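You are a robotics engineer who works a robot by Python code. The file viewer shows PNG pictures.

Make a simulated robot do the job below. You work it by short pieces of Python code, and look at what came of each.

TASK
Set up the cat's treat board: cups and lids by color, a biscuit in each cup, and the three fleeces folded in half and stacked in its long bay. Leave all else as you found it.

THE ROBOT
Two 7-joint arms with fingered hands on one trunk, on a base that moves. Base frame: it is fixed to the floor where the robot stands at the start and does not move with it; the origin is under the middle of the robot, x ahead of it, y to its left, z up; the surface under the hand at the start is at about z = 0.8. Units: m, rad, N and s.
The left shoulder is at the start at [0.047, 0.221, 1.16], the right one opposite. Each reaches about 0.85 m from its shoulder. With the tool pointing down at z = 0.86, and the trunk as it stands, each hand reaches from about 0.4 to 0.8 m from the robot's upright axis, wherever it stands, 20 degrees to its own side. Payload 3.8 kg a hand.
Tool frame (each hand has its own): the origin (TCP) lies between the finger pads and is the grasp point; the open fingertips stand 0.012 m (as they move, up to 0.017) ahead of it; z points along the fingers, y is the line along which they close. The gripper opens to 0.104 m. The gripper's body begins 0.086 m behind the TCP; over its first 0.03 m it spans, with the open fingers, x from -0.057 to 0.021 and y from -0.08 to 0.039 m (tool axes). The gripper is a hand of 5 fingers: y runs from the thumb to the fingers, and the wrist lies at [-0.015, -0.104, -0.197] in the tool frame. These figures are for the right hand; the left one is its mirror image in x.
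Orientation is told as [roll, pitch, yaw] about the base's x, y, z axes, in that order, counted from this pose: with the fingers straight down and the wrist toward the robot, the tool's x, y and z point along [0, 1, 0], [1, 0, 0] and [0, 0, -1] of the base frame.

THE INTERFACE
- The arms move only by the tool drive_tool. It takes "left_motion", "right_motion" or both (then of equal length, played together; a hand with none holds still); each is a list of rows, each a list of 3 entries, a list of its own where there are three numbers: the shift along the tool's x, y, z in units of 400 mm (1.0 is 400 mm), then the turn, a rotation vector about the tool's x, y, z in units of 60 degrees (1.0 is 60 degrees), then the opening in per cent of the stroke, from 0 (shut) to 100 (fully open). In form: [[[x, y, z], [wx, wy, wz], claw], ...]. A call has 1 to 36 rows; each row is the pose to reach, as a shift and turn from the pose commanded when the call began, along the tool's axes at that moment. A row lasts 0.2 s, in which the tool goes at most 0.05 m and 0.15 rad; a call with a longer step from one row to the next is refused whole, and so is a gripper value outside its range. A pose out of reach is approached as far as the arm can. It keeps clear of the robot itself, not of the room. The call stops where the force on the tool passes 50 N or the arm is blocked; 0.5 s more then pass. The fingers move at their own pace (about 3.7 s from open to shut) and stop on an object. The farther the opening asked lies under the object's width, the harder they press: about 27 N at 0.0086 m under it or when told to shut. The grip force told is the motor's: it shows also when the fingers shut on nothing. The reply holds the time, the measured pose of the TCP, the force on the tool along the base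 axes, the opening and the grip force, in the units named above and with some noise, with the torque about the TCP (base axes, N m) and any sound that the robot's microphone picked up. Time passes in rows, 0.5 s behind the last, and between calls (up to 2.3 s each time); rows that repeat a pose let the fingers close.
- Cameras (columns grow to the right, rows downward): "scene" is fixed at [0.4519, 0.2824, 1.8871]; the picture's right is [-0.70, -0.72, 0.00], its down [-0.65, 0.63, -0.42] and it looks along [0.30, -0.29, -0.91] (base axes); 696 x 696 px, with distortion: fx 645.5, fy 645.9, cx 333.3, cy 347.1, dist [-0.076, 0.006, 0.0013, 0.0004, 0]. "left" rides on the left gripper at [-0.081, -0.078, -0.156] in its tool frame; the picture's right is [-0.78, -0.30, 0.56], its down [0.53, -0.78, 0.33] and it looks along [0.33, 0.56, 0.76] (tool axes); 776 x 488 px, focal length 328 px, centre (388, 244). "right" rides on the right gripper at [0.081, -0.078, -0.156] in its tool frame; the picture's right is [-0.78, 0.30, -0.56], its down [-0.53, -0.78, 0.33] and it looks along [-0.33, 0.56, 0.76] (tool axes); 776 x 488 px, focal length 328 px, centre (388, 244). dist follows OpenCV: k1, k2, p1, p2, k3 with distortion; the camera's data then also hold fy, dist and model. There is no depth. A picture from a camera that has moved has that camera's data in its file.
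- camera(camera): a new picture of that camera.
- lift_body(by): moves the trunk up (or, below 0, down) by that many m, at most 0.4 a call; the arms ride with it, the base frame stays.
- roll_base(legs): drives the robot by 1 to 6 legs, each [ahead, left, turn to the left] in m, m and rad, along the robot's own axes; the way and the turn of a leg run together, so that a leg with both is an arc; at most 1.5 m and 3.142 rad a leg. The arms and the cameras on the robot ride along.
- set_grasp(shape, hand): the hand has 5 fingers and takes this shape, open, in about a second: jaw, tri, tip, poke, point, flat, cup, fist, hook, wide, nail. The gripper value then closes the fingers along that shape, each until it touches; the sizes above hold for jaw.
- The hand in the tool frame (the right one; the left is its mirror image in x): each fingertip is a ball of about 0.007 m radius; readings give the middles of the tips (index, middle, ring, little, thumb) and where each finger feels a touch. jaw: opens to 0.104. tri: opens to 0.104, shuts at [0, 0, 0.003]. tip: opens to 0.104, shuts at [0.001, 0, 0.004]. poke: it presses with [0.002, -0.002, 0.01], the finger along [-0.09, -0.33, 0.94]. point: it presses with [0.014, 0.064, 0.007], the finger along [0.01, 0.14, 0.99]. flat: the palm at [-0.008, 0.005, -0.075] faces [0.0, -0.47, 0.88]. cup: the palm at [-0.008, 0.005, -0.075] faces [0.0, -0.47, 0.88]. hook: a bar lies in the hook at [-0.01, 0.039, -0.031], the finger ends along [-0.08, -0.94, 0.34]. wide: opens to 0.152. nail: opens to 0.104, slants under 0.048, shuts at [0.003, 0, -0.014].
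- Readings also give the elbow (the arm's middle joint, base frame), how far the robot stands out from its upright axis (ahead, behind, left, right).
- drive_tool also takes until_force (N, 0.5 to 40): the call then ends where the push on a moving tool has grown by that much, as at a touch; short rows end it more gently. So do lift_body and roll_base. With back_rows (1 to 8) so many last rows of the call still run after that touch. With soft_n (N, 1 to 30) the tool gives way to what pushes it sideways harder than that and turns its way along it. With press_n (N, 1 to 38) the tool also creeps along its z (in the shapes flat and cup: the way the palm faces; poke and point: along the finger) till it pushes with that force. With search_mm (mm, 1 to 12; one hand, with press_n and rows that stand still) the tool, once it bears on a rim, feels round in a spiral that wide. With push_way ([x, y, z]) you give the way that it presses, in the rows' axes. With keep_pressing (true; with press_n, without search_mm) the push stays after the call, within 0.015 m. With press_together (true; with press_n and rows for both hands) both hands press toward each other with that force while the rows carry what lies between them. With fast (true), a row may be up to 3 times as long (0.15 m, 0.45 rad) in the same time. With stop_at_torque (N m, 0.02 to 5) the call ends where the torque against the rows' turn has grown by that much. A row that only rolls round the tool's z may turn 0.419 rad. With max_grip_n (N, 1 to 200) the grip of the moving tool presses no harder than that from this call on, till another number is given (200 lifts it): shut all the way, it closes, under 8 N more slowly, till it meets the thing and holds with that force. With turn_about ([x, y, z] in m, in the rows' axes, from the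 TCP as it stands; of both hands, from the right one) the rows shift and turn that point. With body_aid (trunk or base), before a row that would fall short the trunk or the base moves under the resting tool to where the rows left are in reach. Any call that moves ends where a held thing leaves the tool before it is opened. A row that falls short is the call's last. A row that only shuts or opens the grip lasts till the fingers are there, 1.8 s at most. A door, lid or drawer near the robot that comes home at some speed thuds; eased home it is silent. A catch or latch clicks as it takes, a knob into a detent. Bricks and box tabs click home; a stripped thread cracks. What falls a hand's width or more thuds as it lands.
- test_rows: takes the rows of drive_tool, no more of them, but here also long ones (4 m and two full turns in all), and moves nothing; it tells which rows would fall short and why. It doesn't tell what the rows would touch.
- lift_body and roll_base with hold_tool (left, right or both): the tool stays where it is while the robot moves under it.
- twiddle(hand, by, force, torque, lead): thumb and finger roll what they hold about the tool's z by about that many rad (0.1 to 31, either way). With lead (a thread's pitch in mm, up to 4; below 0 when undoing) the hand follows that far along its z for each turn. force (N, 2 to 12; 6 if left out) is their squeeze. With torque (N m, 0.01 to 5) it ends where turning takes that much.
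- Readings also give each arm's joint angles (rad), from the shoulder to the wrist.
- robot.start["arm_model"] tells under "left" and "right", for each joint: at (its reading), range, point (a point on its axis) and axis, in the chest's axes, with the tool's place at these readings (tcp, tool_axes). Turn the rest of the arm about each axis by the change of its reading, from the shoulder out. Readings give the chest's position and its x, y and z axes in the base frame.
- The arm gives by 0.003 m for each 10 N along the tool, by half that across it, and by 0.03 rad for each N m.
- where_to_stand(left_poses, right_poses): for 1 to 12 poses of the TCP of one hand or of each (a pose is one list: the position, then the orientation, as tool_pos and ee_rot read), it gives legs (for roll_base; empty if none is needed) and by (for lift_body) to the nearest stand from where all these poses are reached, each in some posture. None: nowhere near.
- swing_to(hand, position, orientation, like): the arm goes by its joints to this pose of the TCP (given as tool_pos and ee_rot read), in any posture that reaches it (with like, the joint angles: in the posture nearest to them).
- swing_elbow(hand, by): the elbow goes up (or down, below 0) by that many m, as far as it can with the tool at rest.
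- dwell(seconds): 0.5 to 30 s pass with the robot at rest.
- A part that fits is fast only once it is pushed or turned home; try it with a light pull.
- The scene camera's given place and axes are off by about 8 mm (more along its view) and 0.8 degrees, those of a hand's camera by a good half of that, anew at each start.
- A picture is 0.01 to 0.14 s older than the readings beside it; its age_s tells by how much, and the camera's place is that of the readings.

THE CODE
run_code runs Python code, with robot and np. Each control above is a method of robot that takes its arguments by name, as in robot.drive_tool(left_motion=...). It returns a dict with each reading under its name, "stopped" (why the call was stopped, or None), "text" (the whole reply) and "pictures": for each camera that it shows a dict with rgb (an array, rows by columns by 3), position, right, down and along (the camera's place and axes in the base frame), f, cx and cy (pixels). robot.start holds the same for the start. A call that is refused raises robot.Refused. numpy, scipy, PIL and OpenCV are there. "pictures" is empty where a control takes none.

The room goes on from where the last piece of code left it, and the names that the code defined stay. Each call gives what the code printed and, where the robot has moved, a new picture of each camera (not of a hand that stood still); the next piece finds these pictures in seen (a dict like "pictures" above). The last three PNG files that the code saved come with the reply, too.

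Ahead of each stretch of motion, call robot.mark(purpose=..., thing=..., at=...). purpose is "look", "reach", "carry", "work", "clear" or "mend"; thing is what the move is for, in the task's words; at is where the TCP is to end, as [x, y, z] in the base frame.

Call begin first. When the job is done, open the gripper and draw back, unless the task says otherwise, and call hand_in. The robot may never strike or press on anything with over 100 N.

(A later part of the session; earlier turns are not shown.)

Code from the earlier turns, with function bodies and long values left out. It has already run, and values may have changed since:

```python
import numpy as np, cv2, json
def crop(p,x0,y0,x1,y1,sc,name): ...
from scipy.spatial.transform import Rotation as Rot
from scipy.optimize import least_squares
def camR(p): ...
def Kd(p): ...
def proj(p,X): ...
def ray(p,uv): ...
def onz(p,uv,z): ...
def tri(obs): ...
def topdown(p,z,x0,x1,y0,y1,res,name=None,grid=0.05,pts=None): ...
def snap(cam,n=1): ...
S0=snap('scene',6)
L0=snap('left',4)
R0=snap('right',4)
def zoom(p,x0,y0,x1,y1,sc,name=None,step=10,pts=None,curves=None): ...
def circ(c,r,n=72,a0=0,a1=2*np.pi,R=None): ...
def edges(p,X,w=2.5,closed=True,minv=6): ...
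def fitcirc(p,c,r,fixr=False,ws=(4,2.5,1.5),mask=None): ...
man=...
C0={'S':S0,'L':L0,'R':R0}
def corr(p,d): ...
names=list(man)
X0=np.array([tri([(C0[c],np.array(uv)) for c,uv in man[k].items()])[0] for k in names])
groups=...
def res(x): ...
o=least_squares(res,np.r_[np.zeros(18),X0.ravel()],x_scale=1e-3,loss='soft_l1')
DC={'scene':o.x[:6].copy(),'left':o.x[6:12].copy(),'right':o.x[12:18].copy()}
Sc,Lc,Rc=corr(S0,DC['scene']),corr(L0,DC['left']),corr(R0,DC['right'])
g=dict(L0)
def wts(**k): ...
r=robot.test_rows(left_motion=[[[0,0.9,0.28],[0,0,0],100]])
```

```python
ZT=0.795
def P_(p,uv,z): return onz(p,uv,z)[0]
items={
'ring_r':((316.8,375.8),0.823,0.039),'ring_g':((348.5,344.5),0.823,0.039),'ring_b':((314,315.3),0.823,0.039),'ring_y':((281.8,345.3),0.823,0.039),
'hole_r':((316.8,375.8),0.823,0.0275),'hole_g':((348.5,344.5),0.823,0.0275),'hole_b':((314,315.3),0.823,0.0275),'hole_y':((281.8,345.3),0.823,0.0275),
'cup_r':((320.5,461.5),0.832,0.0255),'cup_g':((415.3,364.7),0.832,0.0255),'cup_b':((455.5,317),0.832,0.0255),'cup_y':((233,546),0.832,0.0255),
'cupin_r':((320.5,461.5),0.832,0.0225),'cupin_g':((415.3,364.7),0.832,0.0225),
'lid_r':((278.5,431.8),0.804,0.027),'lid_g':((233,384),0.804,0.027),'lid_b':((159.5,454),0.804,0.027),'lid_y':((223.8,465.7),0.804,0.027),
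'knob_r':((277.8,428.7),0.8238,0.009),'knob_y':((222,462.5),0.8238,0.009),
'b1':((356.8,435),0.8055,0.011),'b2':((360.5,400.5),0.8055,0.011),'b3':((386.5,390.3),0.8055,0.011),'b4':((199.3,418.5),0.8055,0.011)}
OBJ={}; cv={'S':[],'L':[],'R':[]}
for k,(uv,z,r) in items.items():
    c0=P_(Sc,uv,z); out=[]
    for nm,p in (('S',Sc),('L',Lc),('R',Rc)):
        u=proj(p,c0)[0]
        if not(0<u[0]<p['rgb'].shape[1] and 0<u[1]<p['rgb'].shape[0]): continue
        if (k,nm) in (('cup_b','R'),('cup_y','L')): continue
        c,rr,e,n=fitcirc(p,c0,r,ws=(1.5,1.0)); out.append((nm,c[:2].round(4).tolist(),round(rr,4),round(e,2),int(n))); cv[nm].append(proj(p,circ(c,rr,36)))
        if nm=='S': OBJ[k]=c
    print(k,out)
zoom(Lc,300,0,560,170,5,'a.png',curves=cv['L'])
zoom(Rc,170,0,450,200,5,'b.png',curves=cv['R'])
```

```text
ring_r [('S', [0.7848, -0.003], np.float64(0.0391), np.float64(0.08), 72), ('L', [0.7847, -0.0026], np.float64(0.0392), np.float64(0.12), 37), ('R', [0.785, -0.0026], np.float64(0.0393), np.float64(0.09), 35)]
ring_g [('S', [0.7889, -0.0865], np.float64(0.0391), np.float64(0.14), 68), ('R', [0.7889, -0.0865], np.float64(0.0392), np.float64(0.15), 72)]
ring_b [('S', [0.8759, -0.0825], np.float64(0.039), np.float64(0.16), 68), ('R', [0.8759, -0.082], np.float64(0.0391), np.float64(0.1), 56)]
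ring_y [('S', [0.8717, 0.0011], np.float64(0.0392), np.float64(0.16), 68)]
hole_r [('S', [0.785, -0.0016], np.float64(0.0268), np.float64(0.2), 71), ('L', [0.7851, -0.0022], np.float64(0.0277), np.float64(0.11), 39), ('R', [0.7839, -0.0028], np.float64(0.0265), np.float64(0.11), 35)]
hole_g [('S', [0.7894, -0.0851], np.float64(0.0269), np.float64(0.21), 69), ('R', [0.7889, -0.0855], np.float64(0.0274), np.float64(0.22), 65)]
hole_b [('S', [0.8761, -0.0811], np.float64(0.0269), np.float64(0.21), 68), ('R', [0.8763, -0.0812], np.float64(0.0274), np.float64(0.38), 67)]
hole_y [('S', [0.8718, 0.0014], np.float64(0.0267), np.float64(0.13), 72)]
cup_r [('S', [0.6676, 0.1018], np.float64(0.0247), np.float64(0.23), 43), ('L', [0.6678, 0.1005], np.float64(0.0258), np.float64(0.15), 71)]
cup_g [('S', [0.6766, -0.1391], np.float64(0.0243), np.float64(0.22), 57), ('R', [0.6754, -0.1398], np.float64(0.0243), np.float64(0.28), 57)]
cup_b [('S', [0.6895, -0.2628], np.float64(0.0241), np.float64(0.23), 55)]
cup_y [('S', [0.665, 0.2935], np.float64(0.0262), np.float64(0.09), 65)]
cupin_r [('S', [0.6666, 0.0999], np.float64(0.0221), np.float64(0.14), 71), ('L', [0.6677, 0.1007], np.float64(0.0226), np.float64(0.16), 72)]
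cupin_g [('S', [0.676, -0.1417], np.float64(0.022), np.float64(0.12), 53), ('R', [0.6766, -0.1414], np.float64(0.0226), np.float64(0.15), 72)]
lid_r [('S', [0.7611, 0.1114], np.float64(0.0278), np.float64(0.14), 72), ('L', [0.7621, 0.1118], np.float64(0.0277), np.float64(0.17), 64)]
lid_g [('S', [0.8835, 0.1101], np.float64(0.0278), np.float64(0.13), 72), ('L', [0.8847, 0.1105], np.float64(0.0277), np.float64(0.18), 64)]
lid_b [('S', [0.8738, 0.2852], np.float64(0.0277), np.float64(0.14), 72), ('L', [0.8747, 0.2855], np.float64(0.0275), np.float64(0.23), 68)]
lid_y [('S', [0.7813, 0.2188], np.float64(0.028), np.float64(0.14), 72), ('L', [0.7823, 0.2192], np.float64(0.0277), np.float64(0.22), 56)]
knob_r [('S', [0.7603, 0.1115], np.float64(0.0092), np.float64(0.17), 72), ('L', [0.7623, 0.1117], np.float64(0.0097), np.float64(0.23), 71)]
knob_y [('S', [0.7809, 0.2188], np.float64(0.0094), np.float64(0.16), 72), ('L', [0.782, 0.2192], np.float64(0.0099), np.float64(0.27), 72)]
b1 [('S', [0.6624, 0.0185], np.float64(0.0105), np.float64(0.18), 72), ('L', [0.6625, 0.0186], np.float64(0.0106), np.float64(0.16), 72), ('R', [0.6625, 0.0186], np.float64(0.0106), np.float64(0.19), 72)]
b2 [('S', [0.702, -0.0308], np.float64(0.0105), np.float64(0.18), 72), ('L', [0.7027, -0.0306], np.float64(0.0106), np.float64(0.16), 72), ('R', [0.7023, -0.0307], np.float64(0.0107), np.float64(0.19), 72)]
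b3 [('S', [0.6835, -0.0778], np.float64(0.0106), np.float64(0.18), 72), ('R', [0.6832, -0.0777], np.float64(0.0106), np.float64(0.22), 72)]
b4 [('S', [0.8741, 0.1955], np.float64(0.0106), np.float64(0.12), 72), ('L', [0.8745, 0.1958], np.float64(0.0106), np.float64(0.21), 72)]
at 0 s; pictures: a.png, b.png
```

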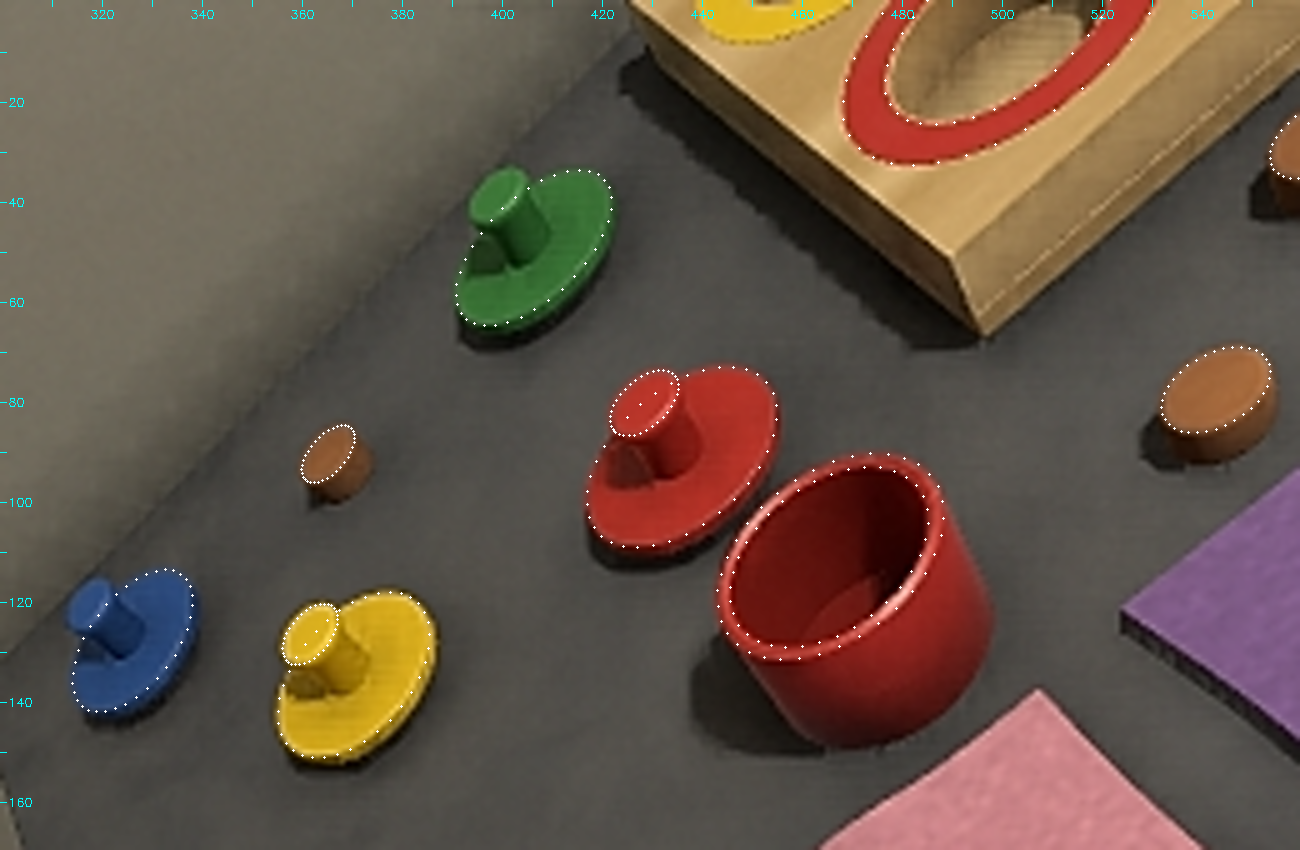

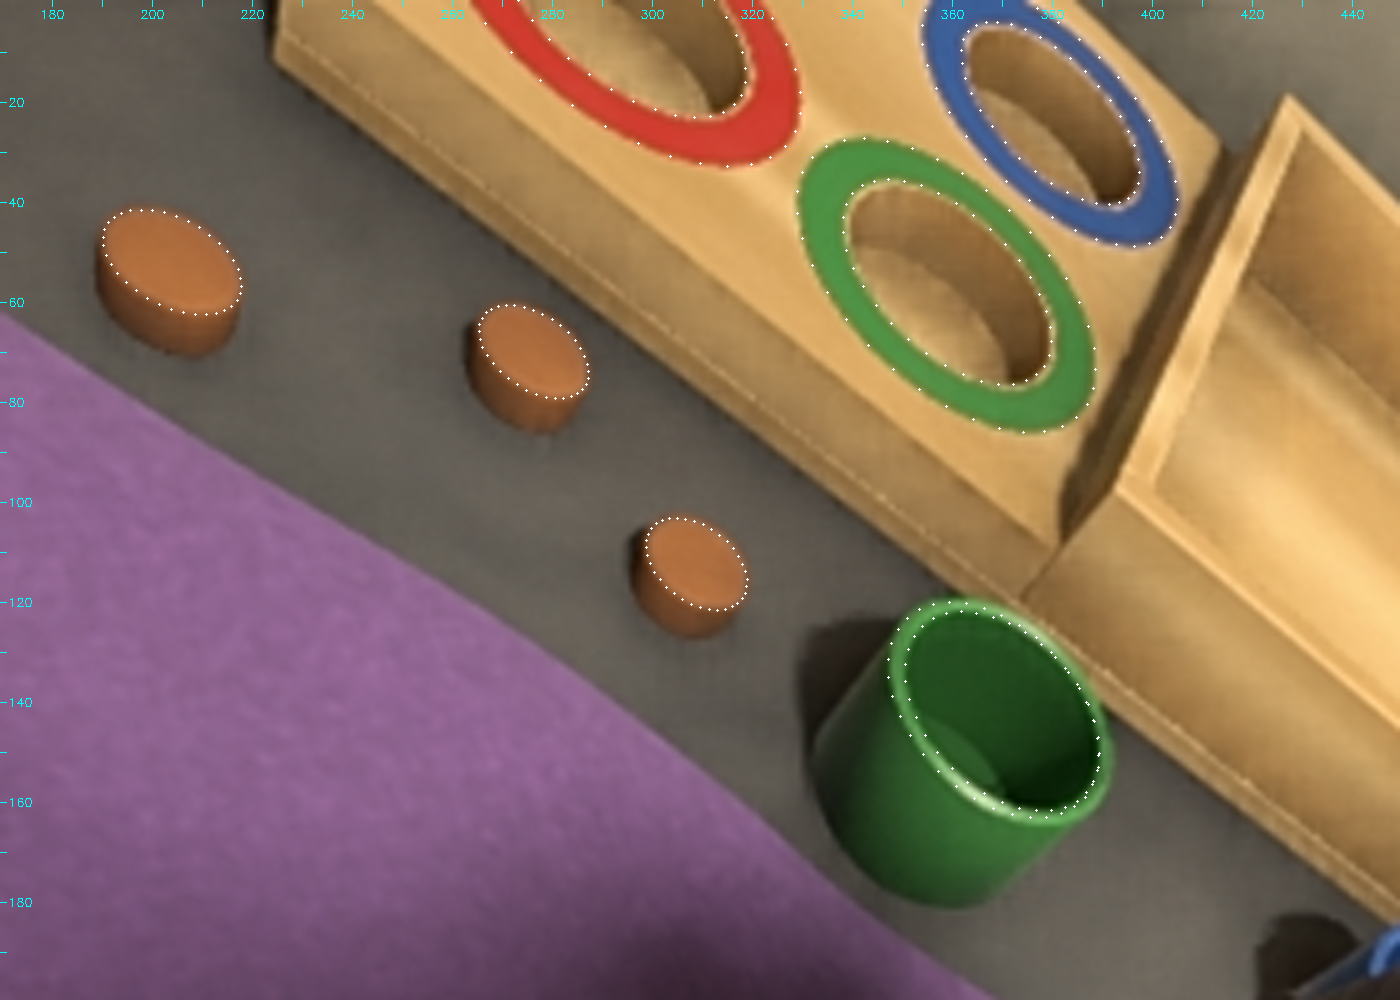

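```python
from scipy.spatial.transform import Slerp, RotationSpline
from scipy.interpolate import PchipInterpolator, CubicSpline
RB=np.array([[0,1,0],[1,0,0],[0,0,-1.]]).T
def Rof(rpy): return Rot.from_euler('xyz',rpy).as_matrix()@RB
def rpy_of(R): return Rot.from_matrix(R@RB.T).as_euler('xyz')
AM=robot.start['arm_model']
def fk(side,q):
    m=AM[side]; R=np.eye(3); t=np.zeros(3); pts=[]
    for i in range(7):
        a=np.array(m['axis'][i]); a=a/np.linalg.norm(a); p=np.array(m['point'][i]); pts.append(R@p+t)
        Ri=Rot.from_rotvec(a*(q[i]-m['at'][i])).as_matrix(); t=R@(p-Ri@p)+t; R=R@Ri
    return R@np.array(m['tcp'])+t, R@np.array(m['tool_axes']).T, np.array(pts)
def chest_at(x,y,h,dz=0,pitch=0.1278,dx=0):
    Rz=Rot.from_euler('z',h).as_matrix()
    return np.array([x,y,0])+Rz@np.array([0.007+dx,0,1.1644+dz]), Rz@Rot.from_euler('y',pitch).as_matrix()
def ik(side,pos,rpy,ch,q0=None,wq=0.01):
    m=AM[side]; q0=np.array(m['at'] if q0 is None else q0); rg=np.array(m['range']); Rt=Rof(rpy)
    def f(q):
        p,R,_=fk(side,q); return np.r_[(ch[0]+ch[1]@p-pos)*10,Rot.from_matrix(ch[1]@R@Rt.T).as_rotvec()*2,(q-q0)*wq]
    o=least_squares(f,np.clip(q0,rg[:,0]+.06,rg[:,1]-.06),bounds=(rg[:,0]+.05,rg[:,1]-.05))
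    el=ch[0]+ch[1]@fk(side,o.x)[2][3]
    return o.x,np.linalg.norm(o.fun[:3])/10,np.linalg.norm(o.fun[3:6])/2,el
ST=dict(robot.start); LOG=[]
def upd(r):
    global ST
    ST={**ST,**r}; LOG.append({k:v for k,v in r.items() if k!='pictures'}); return r
def pose(side): return np.array(ST[side+'_tool_pos'],float),Rof(ST[side+'_ee_rot'])
def show(r,sides=('left',)):
    print('t',r.get('t'),'stopped:',r.get('stopped'))
    for s in sides: print(' ',s,'pos',r[s+'_tool_pos'],'rot',r[s+'_ee_rot'],'F',r[s+'_force'],'w',r[s+'_gripper_width'],'gf',r[s+'_finger_force'],'elbow',r[s+'_elbow'])
    known=('left_','right_','t:','trunk travel','robot x','stands out','chest ')
    for l in r['text'].split('\n'):
        if l and (not l.startswith(known) or 'touch' in l or 'mean' in l): print('  #',l)
def torows(side,poses):
    p0,R0_=pose(side)
    return [[(R0_.T@(np.array(p)-p0)/0.4).tolist(),(Rot.from_matrix(R0_.T@R).as_rotvec()/(np.pi/3)).tolist(),float(np.clip(g,0,100))] for p,R,g in poses]
GC={'left':100.,'right':100.}
def pct(w): return w/0.104*100
def path(side,wps,g=None,vmax=0.04,wmax=0.12,n=None,blend=0.03,gfrom=0.0):
    """wps: list of (pos, rpy or None). A rounded polyline with an eased speed."""
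    p0,R0_=pose(side); P=[p0]+[np.array(w[0],float) for w in wps]; Rs=[R0_]
    for w in wps: Rs.append(None if w[1] is None else Rof(w[1]))
    if Rs[-1] is None: Rs[-1]=[r for r in Rs if r is not None][-1]
    P=np.array(P); d=np.r_[0,np.cumsum(np.maximum(np.linalg.norm(np.diff(P,axis=0),axis=1),1e-4))]
    ki=[i for i,r in enumerate(Rs) if r is not None]; sl=Slerp(d[ki],Rot.from_matrix([Rs[i] for i in ki]))
    ss=np.linspace(0,d[-1],600); Q=np.stack([np.interp(ss,d,P[:,k]) for k in range(3)],1)
    h=int(min(blend/(d[-1]/599),250))
    if h>0:
        Qp=np.r_[2*Q[0]-Q[h:0:-1],Q,2*Q[-1]-Q[-2:-h-2:-1]]; ker=np.hanning(2*h+3)[1:-1]; ker/=ker.sum()
        Q=np.stack([np.convolve(Qp[:,k],ker,'valid') for k in range(3)],1)
    RR=sl(np.clip(ss,0,d[-1])); dc=np.maximum(np.linalg.norm(np.diff(Q,axis=0),axis=1)/vmax,(RR[1:]*RR[:-1].inv()).magnitude()/wmax)+1e-9
    c=np.r_[0,np.cumsum(dc)]
    if n is None: n=max(2,int(np.ceil(c[-1]*1.08+2.0)))
    a=min(0.5,2.0/n); tt=np.linspace(0,1,2001); v=np.minimum(1,np.minimum(tt,1-tt)/a+0.05); u=np.cumsum(v); u=(u-u[0])/(u[-1]-u[0])
    out=[]; g0=GC[side]; g=g0 if g is None else g
    for i in range(1,n+1):
        s=np.interp(np.interp(i/n,tt,u)*c[-1],c,ss)
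        out.append((np.array([np.interp(s,ss,Q[:,k]) for k in range(3)]),sl(min(s,d[-1])).as_matrix(),g if i/n>gfrom else g0))
    return out
def drive(left=None,right=None,quiet=False,**kw):
    a={}
    if left is not None: a['left_motion']=torows('left',left)
    if right is not None: a['right_motion']=torows('right',right)
    r=upd(robot.drive_tool(**a,**kw))
    if left is not None: GC['left']=left[-1][2]
    if right is not None: GC['right']=right[-1][2]
    if not quiet: show(r,[s for s,v in (('left',left),('right',right)) if v is not None])
    return r
def test(left=None,right=None):
    a={}
    if left is not None: a['left_motion']=torows('left',left)
    if right is not None: a['right_motion']=torows('right',right)
    return robot.test_rows(**a)['text']
def still(side,g,n=1):
    p,R=pose(side); return [(p,R,g)]*n
for stand in [(0.05,-0.02,-0.785),(0.06,-0.02,-0.7)]:
  ch=chest_at(*stand); print(stand,'shoulder',(ch[0]+ch[1]@np.array(AM['left']['point'][1])).round(3))
  for k,z,yaw in [('cup_y',0.83,0.2),('cup_r',0.83,0),('cup_g',0.83,-0.4),('cup_b',0.83,-0.5),('ring_b',0.835,-0.2),('ring_b',0.9,-0.2),('ring_y',0.835,-0.1),('b1',0.805,0),('b4',0.805,0),('lid_b',0.82,0),('lid_g',0.82,0)]:
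    q,e,er,el=ik('left',np.r_[OBJ[k][:2],z],[0,0,yaw],ch); print(' ',k,q.round(2),round(e,4),round(er,3),el.round(2))
```

```text
(0.05, -0.02, -0.785) shoulder [0.239 0.104 1.16 ]
  cup_y [-0.33  0.34  1.13  1.97  0.5  -1.35  0.17] 0.0 0.0 [0.25 0.27 0.92]
  cup_r [-0.27  0.46  0.66  2.14  0.34 -1.42  0.5 ] 0.0 0.0 [0.29 0.26 0.92]
  cup_g [ 0.33  0.81 -0.21  1.87  0.43 -1.34  0.75] 0.0 0.0 [0.44 0.2  0.96]
  cup_b [ 0.73  0.56 -0.47  1.51  0.34 -1.31  0.66] 0.0 0.0 [0.46 0.09 0.96]
  ring_b [ 0.86  0.75 -0.3   1.    0.49 -1.1   0.45] 0.0 0.0 [0.49 0.12 1.01]
  ring_b [ 0.93  0.79 -0.28  1.09  0.51 -1.24  0.43] 0.0 0.0 [0.5  0.12 1.03]
  ring_y [ 0.63  0.9  -0.16  1.17  0.56 -1.12  0.51] 0.0 0.0 [0.48 0.18 1.01]
  b1 [-0.19  0.62  0.33  2.1   0.23 -1.42  0.82] 0.0 0.0 [0.33 0.26 0.93]
  b4 [ 0.2   1.    0.32  1.07  0.74 -0.97  0.25] 0.0 0.0 [0.44 0.25 1.01]
  lid_b [ 0.16  1.03  0.54  0.91  0.83 -0.97 -0.05] 0.0 0.0 [0.44 0.26 1.02]
  lid_g [ 0.42  1.    0.03  1.11  0.66 -1.03  0.45] 0.0 0.0 [0.47 0.23 1.02]
(0.06, -0.02, -0.7) shoulder [0.238 0.119 1.16 ]
  cup_y [-0.3   0.38  1.01  2.    0.48 -1.36  0.22] 0.0 0.0 [0.25 0.28 0.92]
  cup_r [-0.22  0.55  0.51  2.14  0.34 -1.42  0.58] 0.0 0.0 [0.3  0.28 0.92]
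  cup_g [ 0.46  0.73 -0.34  1.84  0.39 -1.36  0.73] 0.0 0.0 [0.43 0.2  0.96]
  cup_b [ 0.79  0.45 -0.55  1.45  0.31 -1.31  0.64] 0.0 0.0 [0.45 0.09 0.96]
  ring_b [ 0.95  0.64 -0.37  0.96  0.45 -1.1   0.44] 0.0 0.0 [0.49 0.12 1.02]
  ring_b [ 1.01  0.67 -0.36  1.05  0.46 -1.24  0.43] 0.0 0.0 [0.5  0.12 1.03]
  ring_y [ 0.75  0.8  -0.26  1.14  0.5  -1.14  0.5 ] 0.0 0.0 [0.48 0.18 1.01]
  b1 [-0.09  0.72  0.15  2.08  0.25 -1.42  0.9 ] 0.0 0.0 [0.35 0.28 0.94]
  b4 [ 0.35  1.    0.1   1.08  0.74 -0.96  0.3 ] 0.0 0.0 [0.45 0.27 1.01]
  lid_b [ 0.28  1.04  0.31  0.95  0.86 -0.96  0.02] 0.0 0.0 [0.44 0.28 1.02]
  lid_g [ 0.58  0.93 -0.11  1.1   0.61 -1.05  0.46] 0.0 0.0 [0.47 0.23 1.01]
at 0 s; pictures: none, as the robot has not moved
```

```python
robot.mark(purpose='reach',thing='green cup',at=[0.676,-0.140,0.83])
r=upd(robot.roll_base(legs=[[0.055,0.0,-0.785]])); print(r['text'])
r=upd(robot.set_grasp(shape='tri',hand='left')); print(r['left_fingertips'],r['left_gripper_width'])
```

```text
t: 2.6
left_tool_pos: [0.5214, -0.2027, 0.9441]
left_ee_rot: [0.0, 0.004, -0.791]
left_force: [0.0, 0.7, -0.6]
left_moment: [-0.12, -0.03, -0.02]
left_gripper_width: 0.1036
left_finger_force: 0.0
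left_shape: jaw
left_fingertips: [[-0.0066, 0.0583, 0.0028], [0.0113, 0.059, 0.0043], [0.0279, 0.0606, -0.0001], [0.0429, 0.0569, -0.0196], [-0.0003, -0.0592, 0.0016]]
left_joint angles: [0.522, 0.756, -0.323, 2.293, 0.592, -1.703, 0.682]
left_elbow: [0.4551, 0.161, 0.9679]
right_tool_pos: [0.2743, -0.4977, 0.9029]
right_ee_rot: [-0.004, 0.005, -0.79]
right_force: [0.1, -0.3, -0.1]
right_moment: [0.03, 0.0, 0.01]
right_gripper_width: 0.1036
right_finger_force: 0.0
right_shape: jaw
right_fingertips: [[0.0055, 0.0591, 0.0027], [-0.0104, 0.0583, 0.0042], [-0.0276, 0.0586, 0.0], [-0.0431, 0.0566, -0.0189], [0.0002, -0.0592, 0.0019]]
right_joint angles: [0.686, 0.806, -0.623, 2.138, 0.564, -1.534, 0.817]
right_elbow: [-0.1189, -0.4449, 0.9901]
trunk travel left (down, up): [-0.237, 0.22]
robot x, y, heading: [0.0521, -0.018, -0.789]
stands out: [0.57, 0.38, 0.49, 0.5]
chest position: [0.0562, -0.0254, 1.1644]
chest axes: [[0.7, -0.7026, -0.1276], [0.7084, 0.7058, -0.0006], [0.0905, -0.09, 0.9918]]
[[-0.0094, 0.0578, 0.0027], [0.009, 0.0589, 0.0042], [0.0247, -0.0071, -0.0507], [0.0371, -0.009, -0.0553], [0.0002, -0.0604, 0.0026]] 0.1018
at 4 s; pictures: scene, right, left
```

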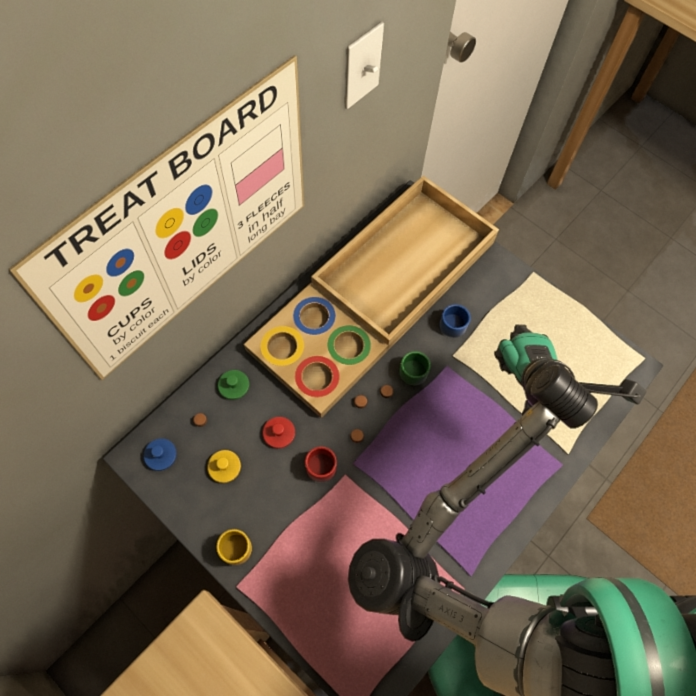

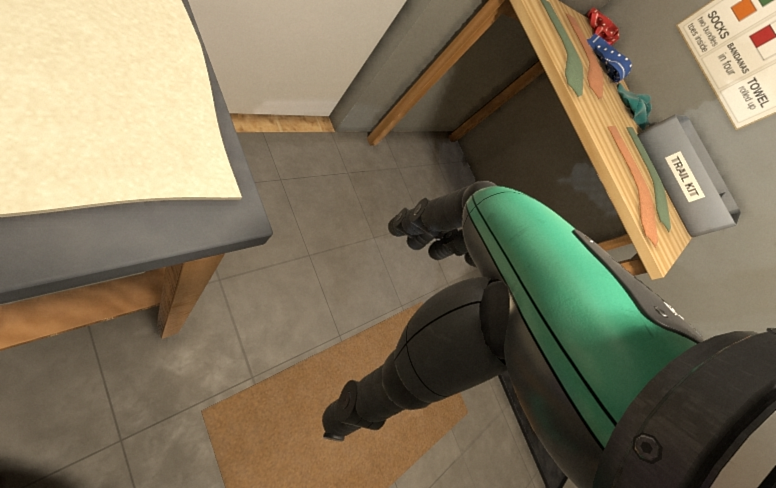

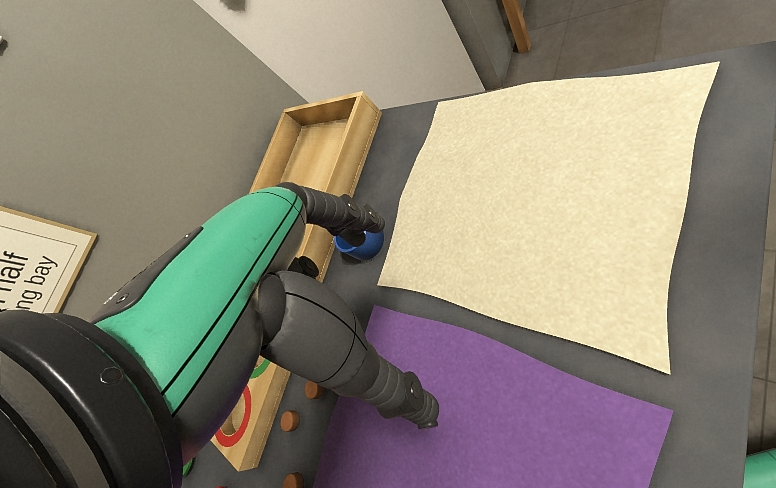

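```python
R1=seen['right']; L1=seen['left']; S1=seen['scene']
robot.mark(purpose='reach',thing='green cup',at=[0.676,-0.141,0.833])
pl=path('left',[([0.66,-0.147,0.905],[0,0,-0.25]),([0.676,-0.141,0.872],[0,0,-0.2])],g=pct(0.070),vmax=0.035,wmax=0.1)
print(len(pl),test(left=pl))
r=drive(left=pl); print(r['left_fingertips'])
p=corr(snap('left',3),DC['left']); A1=p
c,rr,e,n=fitcirc(p,[0.676,-0.141,0.832],0.0225,ws=(6,3,1.5)); print(c,rr,e,n)
zoom(p,0,0,776,488,1.8,'a.png',step=20,curves=[proj(p,circ(c,rr,36)),proj(p,circ(OBJ['ring_g'],0.039,36)),proj(p,circ(OBJ['b3'],0.0106,18)),proj(p,circ(OBJ['cup_b'],0.0255,36))],pts=proj(p,np.array(r['left_fingertips'])@pose('left')[1].T+pose('left')[0]))
```

```text
9 every row is in reach
left fingertips at the last pose, as now bent (base frame): [[0.731, -0.162, 0.87], [0.736, -0.145, 0.869], [0.674, -0.116, 0.923], [0.674, -0.103, 0.928], [0.617, -0.13, 0.87]]
t 5.9 stopped: None
  left pos [0.6757, -0.1414, 0.872] rot [-0.002, 0.002, -0.201] F [-0.1, 0.3, 0.2] w 0.0714 gf 0.0 elbow [0.4461, 0.1778, 0.964]
  # left joints allow a turn about the tool's z of: [3.665, -0.698]
[[-0.0086, 0.0426, 0.0044], [0.0086, 0.0421, 0.0029], [0.0249, -0.0068, -0.0547], [0.0362, -0.008, -0.0613], [0.0002, -0.0425, 0.0028]]
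[ 0.67753421 -0.13602261  0.832     ] 0.02270311134626243 0.28002062604736755 69
at 6 s; pictures: scene, left, a.png
```

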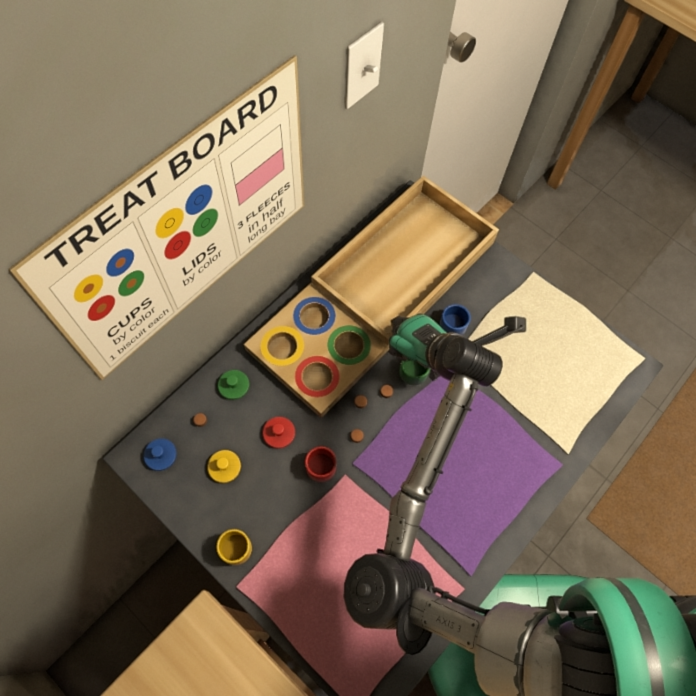

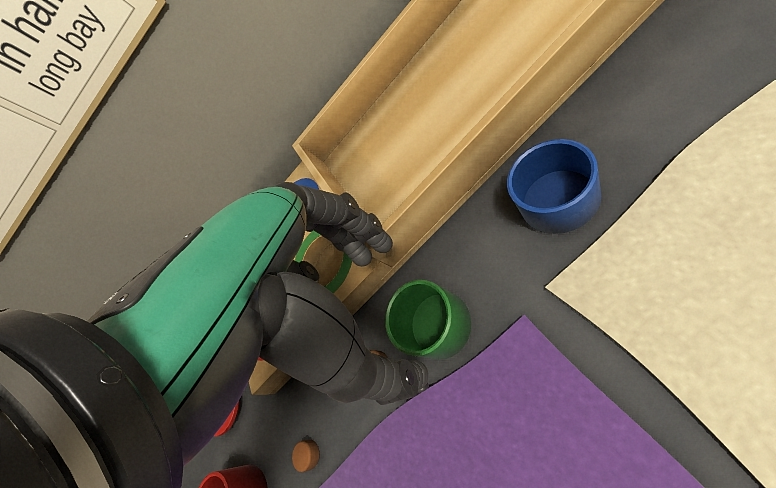

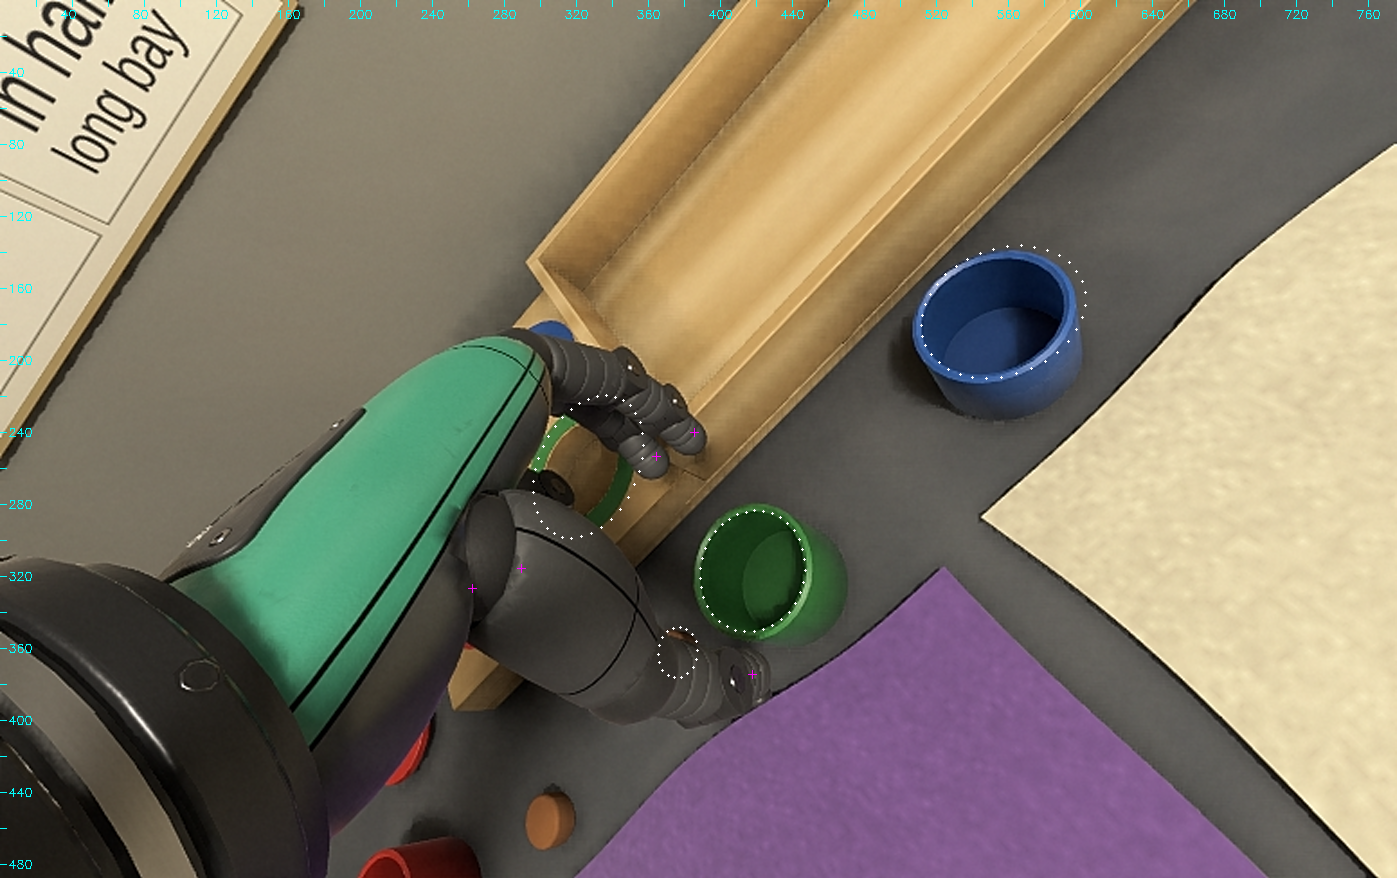

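```python
A1raw=snap('left',4)
def tipsW(side='left',st=None):
    st=st or ST; return np.array(st[side+'_fingertips'])@Rof(st[side+'_ee_rot']).T+np.array(st[side+'_tool_pos'])
def ballcurve(p,c,r,n=24):
    v=c-p['position']; v/=np.linalg.norm(v); a=np.cross(v,[0,0,1.]); a/=np.linalg.norm(a); b=np.cross(v,a)
    t=np.linspace(0,2*np.pi,n,endpoint=False); return c+r*(np.cos(t)[:,None]*a+np.sin(t)[:,None]*b)
def bright(p,gm=0.6):
    g=dict(p); g['rgb']=(255*(p['rgb']/255.)**gm).astype(np.uint8); g.pop('_f',None); return g
T=tipsW()
zoom(bright(A1raw),320,190,480,410,5,'a.png',curves=[proj(A1raw,ballcurve(A1raw,T[i],0.007)) for i in (0,1,4)])
T0=tipsW('left',robot.start)
zoom(bright(L0),320,180,480,440,4.5,'b.png',curves=[proj(L0,ballcurve(L0,T0[i],0.007)) for i in (0,1,2,4)])
T0=tipsW('right',robot.start)
zoom(bright(R0),300,190,480,450,4.5,'c.png',curves=[proj(R0,ballcurve(R0,T0[i],0.007)) for i in (0,1,2,4)])
for nm,p in (('raw',A1raw),('corr',A1)):
    for k,z,rr in (('cup_g',0.832,0.0225),('cup_b',0.832,0.0225),('b1',0.8055,0.0106)):
        c,r_,e,n=fitcirc(p,np.r_[OBJ[k][:2],z],rr,ws=(6,3,1.5)); print(nm,k,c.round(4),round(r_,4),round(e,2),n,(c-OBJ[k]).round(4))
```

```text
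raw cup_g [ 0.6784 -0.1384  0.832 ] 0.0224 0.29 69 [ 0.0018  0.0007 -0.    ]
raw cup_b [ 0.6911 -0.2607  0.832 ] 0.0222 0.14 69 [ 0.0016  0.0021 -0.    ]
raw b1 [0.6652 0.0191 0.8055] 0.0105 0.22 72 [ 0.0028  0.0006 -0.    ]
corr cup_g [ 0.6775 -0.136   0.832 ] 0.0227 0.33 68 [ 0.0009  0.0031 -0.    ]
corr cup_b [ 0.6905 -0.2598  0.832 ] 0.0225 0.14 68 [ 0.001  0.003 -0.   ]
corr b1 [0.6639 0.0231 0.8055] 0.0106 0.21 72 [ 0.0015  0.0046 -0.    ]
at 6 s; pictures: a.png, b.png, c.png
```

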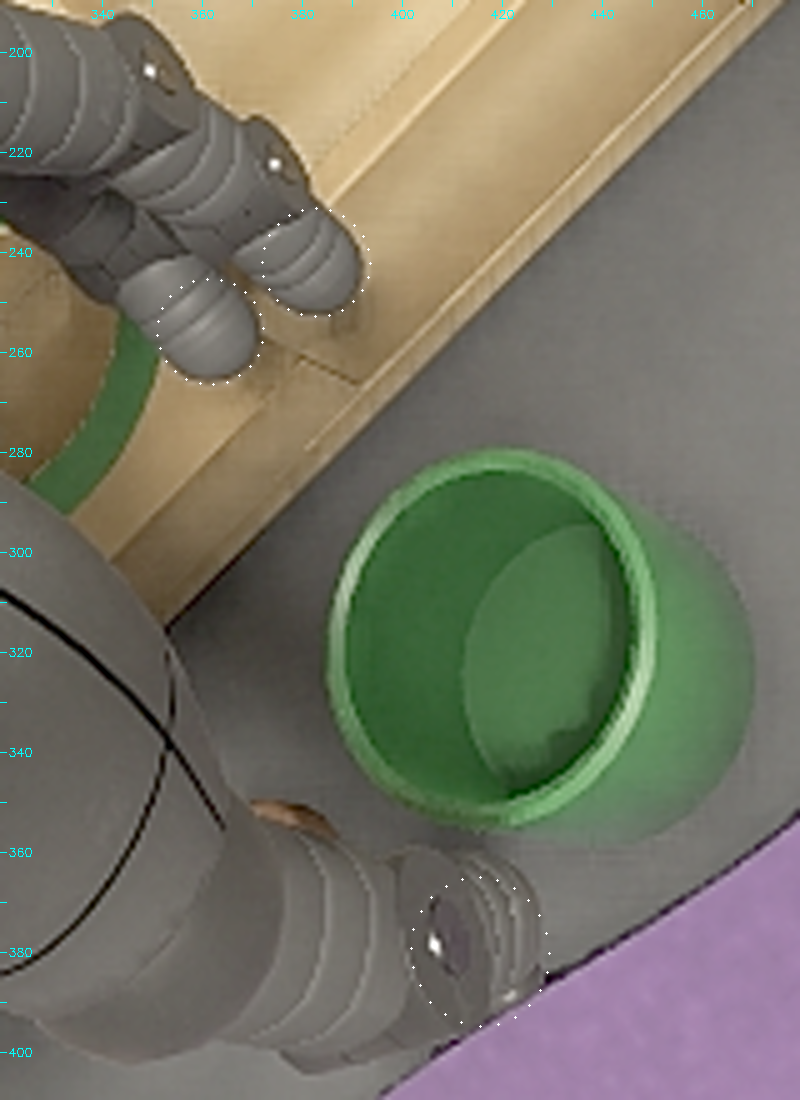

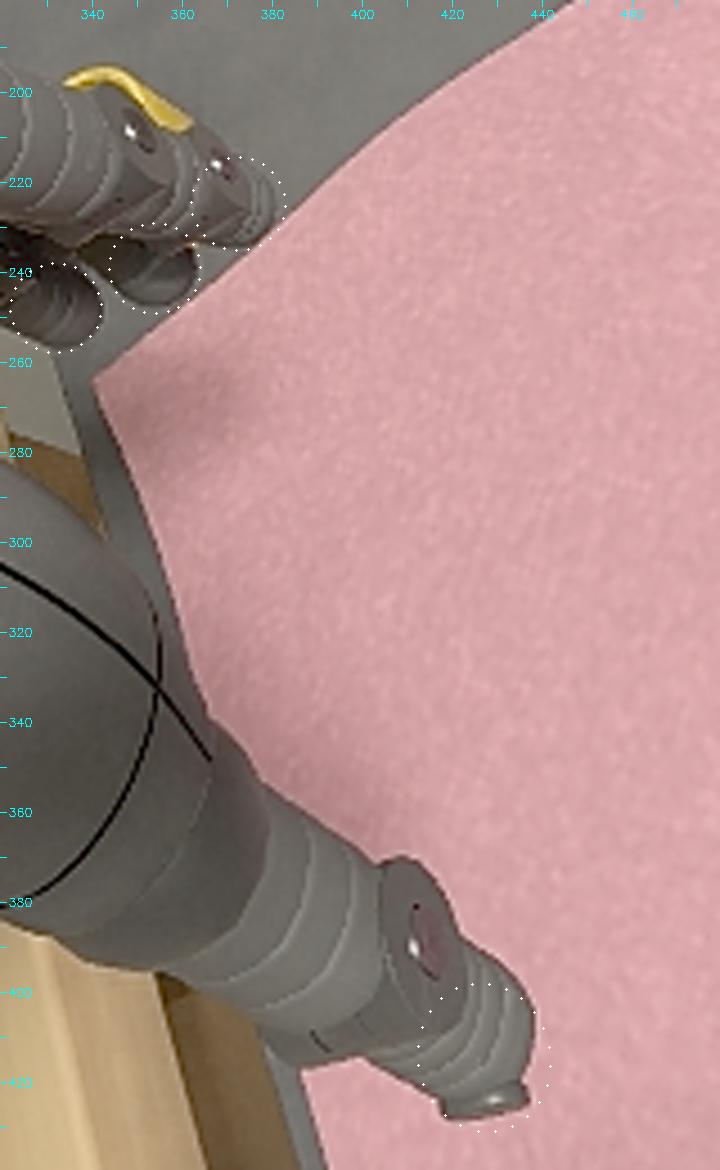

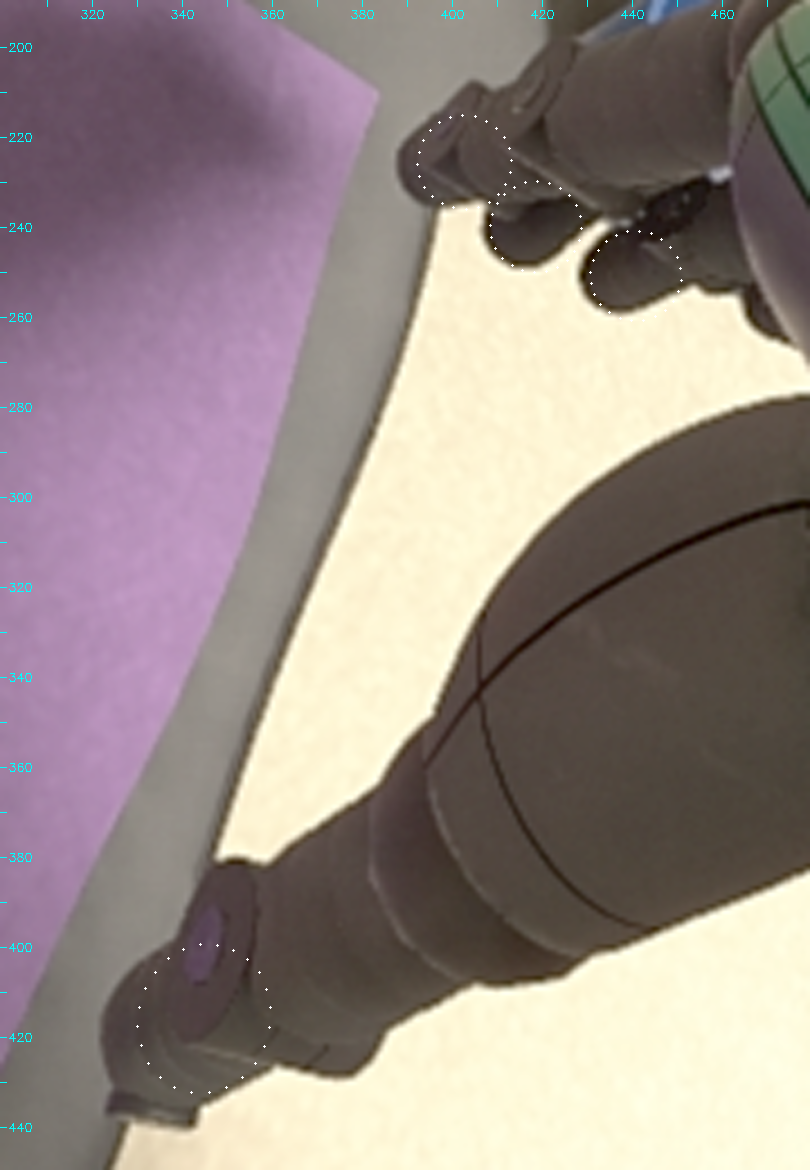

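```python
def grip(side,w,n=1,**kw):
    p,R=pose(side); R=Rof(ST[side+'_ee_rot'])
    rows=[[[0,0,0],[0,0,0],float(pct(w))]]*n
    r=upd(robot.drive_tool(**{side+'_motion':rows},**kw)); GC[side]=pct(w); show(r,[side]); return r
robot.mark(purpose='reach',thing='green cup',at=[0.6785,-0.138,0.829])
pl=path('left',[([0.6785,-0.138,0.829],[0,0,-0.2])],vmax=0.02)
pl+= [(pl[-1][0],pl[-1][1],0.0)]
r=drive(left=pl,max_grip_n=10); print(r['left_fingertips'])
p=snap('left',3); A2=p
c,rr,e,n=fitcirc(p,[0.6785,-0.138,0.8315],0.0225,ws=(6,3,1.5)); print(c,rr,e,n)
zoom(bright(p),300,200,500,400,5,'a.png',curves=[proj(p,circ(c,rr,36))],pts=proj(p,tipsW()))
```

```text
t 8.7 stopped: None
  left pos [0.6791, -0.1383, 0.8292] rot [0.0, 0.002, -0.201] F [0.3, 0.4, 0.0] w 0.0406 gf 10.1 elbow [0.4341, 0.1841, 0.955]
  # left_touch: [[-0.009, 0.0213, 0.0043], [0.0056, 0.0185, 0.0031], -, -, [-0.0012, -0.0279, 0.0029]]
  # left joints allow a turn about the tool's z of: [3.491, -0.873]
[[-0.0088, 0.025, 0.0038], [0.0087, 0.0227, 0.0045], [0.0245, -0.0065, -0.0596], [0.0361, -0.0081, -0.0659], [0.0002, -0.0343, 0.0028]]
[ 0.67843899 -0.13807631  0.8315    ] 0.022964136543975385 0.37262437567480633 61
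at 9 s; pictures: scene, left, a.png
```

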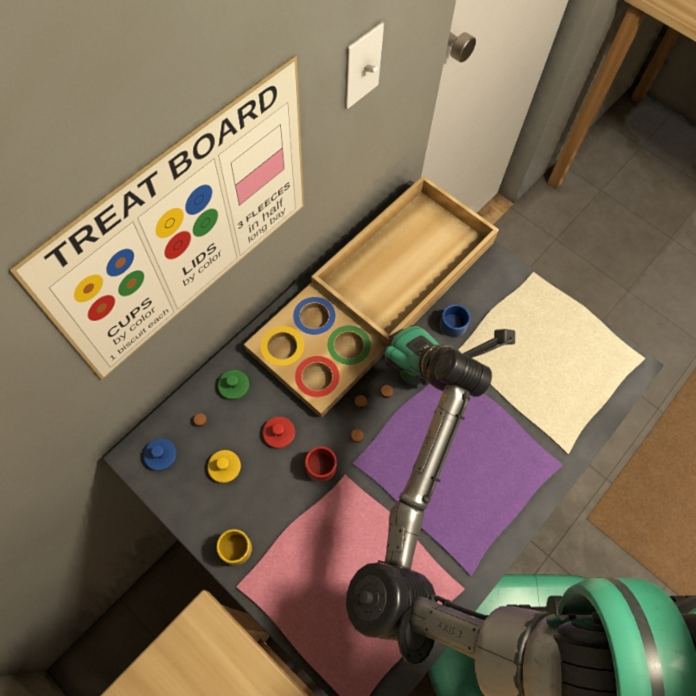

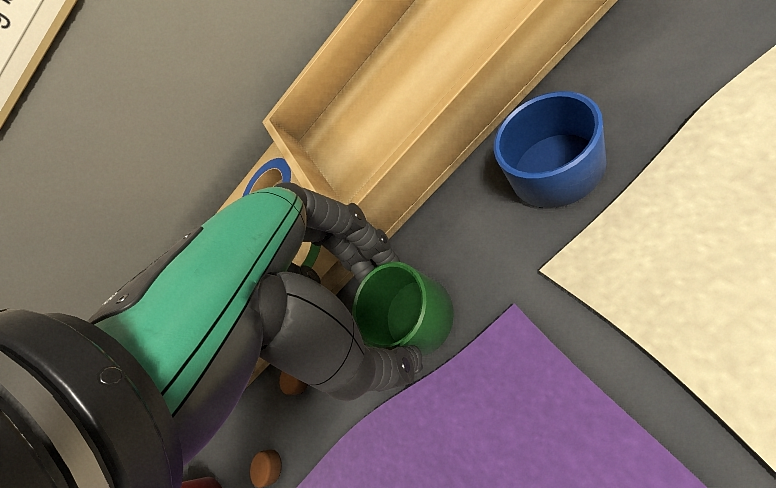

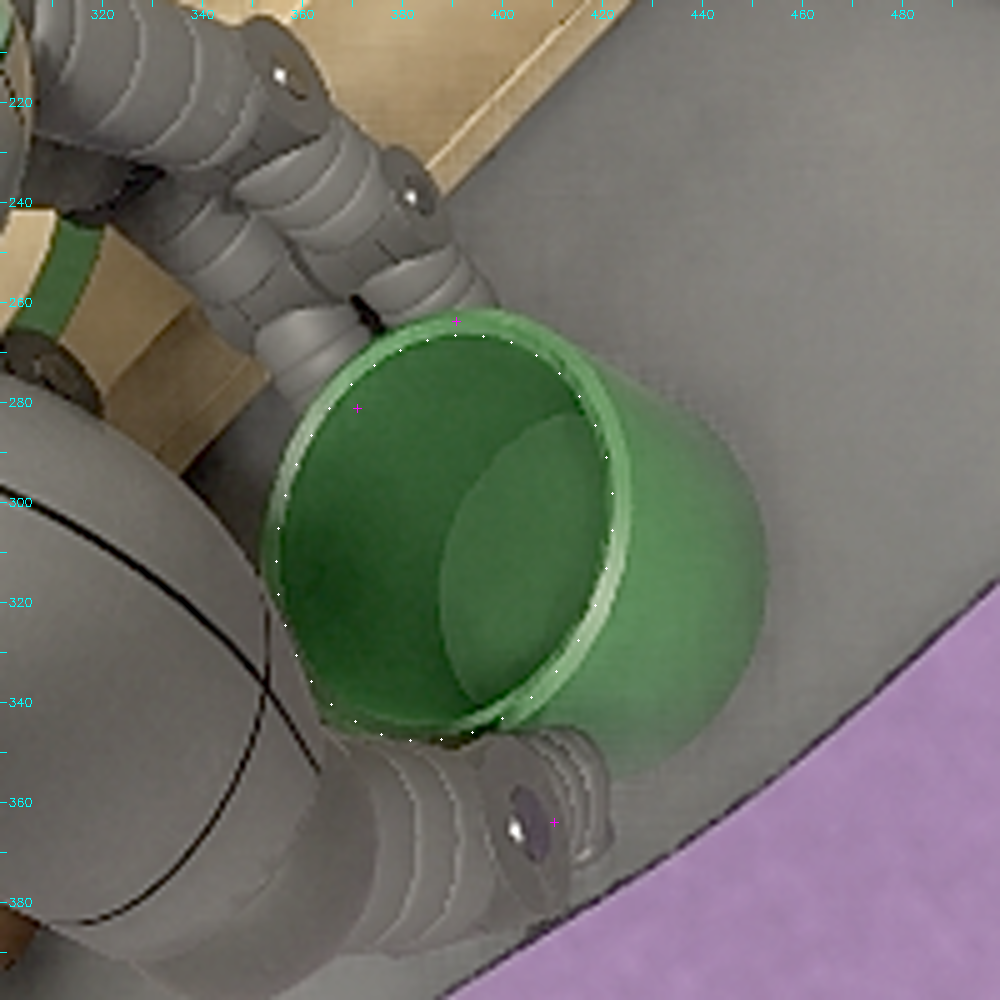

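```python
def fitmodel(ps,model,x0,ws=(4,2.5,1.5),prior=None,masks=None,fs=0.3):
    """model(x,p)-> list of (points, closed, keepmask or None)"""
    x=np.array(x0,float)
    for w in ws:
        E=[]
        for j,p in enumerate(ps):
            e_=[]
            for (X,cl,km) in model(x,p):
                e,n,ok=edges(p,X,w,closed=cl)
                if km is not None: ok=ok&km
                if masks is not None and masks[j] is not None:
                    ui=np.clip(e.round().astype(int),0,[p['rgb'].shape[1]-1,p['rgb'].shape[0]-1]); ok&=masks[j][ui[:,1],ui[:,0]]
                e_.append((e,n,ok))
            E.append(e_)
        def f(x):
            r=[]
            for p,e_ in zip(ps,E):
                for (X,cl,km),(e,n,ok) in zip(model(x,p),e_): r.append(((proj(p,X)-e)*n).sum(1)[ok])
            if prior is not None: r.append(prior(x))
            return np.concatenate(r)
        o=least_squares(f,x,loss='cauchy',f_scale=fs,x_scale=1e-3); x=o.x
    return x,np.median(np.abs(o.fun)),len(o.fun)
def cupparts(c,R,p,ri,ro,h,hd,rb=None):
    rb=ro if rb is None else rb
    ax=R[:,2]; v=R.T@(p['position']-c); a=np.arctan2(v[1],v[0]); d=np.hypot(v[0],v[1]); t=np.arccos(min(ro/d,1))
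    out=[(circ(c,ri,72,R=R),True,None),(circ(c,ro,72,R=R),True,None),(circ(c-ax*h,rb,30,a-t,a+t,R=R),False,None)]
    F=circ(c-ax*hd,ri,60,R=R); dv=p['position']-F; s=(hd)/(dv@ax); km=np.linalg.norm(F+dv*s[:,None]-c,axis=1)<ri-0.002
    out.append((F,True,km))
    for sg in (-1,1):
        e=R@np.array([np.cos(a+sg*t),np.sin(a+sg*t),0]); u=np.linspace(0.1,0.9,12)[:,None]
        out.append((c+e*(ro+(rb-ro)*u)-ax*h*u,False,None))
    return out
mod=lambda x,p:cupparts(np.array([x[0],x[1],x[2]]),np.eye(3),p,x[3],x[4],x[5],x[6],x[7])
x,e,n=fitmodel([A1raw,A2],mod,[0.6911,-0.2607,0.832,0.0223,0.0252,0.036,0.033,0.0252],ws=(2,1.5,1.2)); print(x.round(4),e,n)
zoom(bright(A2),480,70,630,220,6,'a.png',curves=[proj(A2,X if km is None else X[km]) for X,_,km in mod(x,A2)])
CUPD=x[3:].copy()
def tiltR(a,b): return Rot.from_rotvec([a,b,0]).as_matrix()
def fitcup(p,c0,tilt=0.03,ws=(3,2,1.2,1.2),name=None,mask=None,sz=0.01):
    mod=lambda x,p:cupparts(x[:3],tiltR(x[3],x[4]),p,*CUPD)
    x,e,n=fitmodel([p],mod,np.r_[c0,0,0],ws=ws,prior=lambda x:np.r_[x[3:5]/tilt*0.3,(x[2]-c0[2])/sz*0.3],masks=[mask])
    if name:
        u=proj(p,x[:3])[0].astype(int); zoom(bright(p),u[0]-70,u[1]-70,u[0]+90,u[1]+80,6,name,curves=[proj(p,X if km is None else X[km]) for X,_,km in mod(x,p)])
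    return x,e,n
print(fitcup(A1raw,[0.6784,-0.1384,0.832]))
x,e,n=fitcup(A2,[0.679,-0.1384,0.832],name='b.png'); print(x,e,n, pose('left')[1].T@(x[:3]-pose('left')[0]))
```

```text
[ 0.6935 -0.2618  0.8278  0.0227  0.0259  0.0357  0.0344  0.0259] 0.20367099251972054 400
(array([ 0.68091081, -0.13669027,  0.82737544,  0.00255117,  0.00288222]), np.float64(0.16559701414786349), 188)
[ 0.68096596 -0.13732315  0.82865489  0.00169291  0.01787236] 0.19970854575861344 160 [0.00132972 0.00163445 0.00054184]
at 9 s; pictures: a.png, b.png
```

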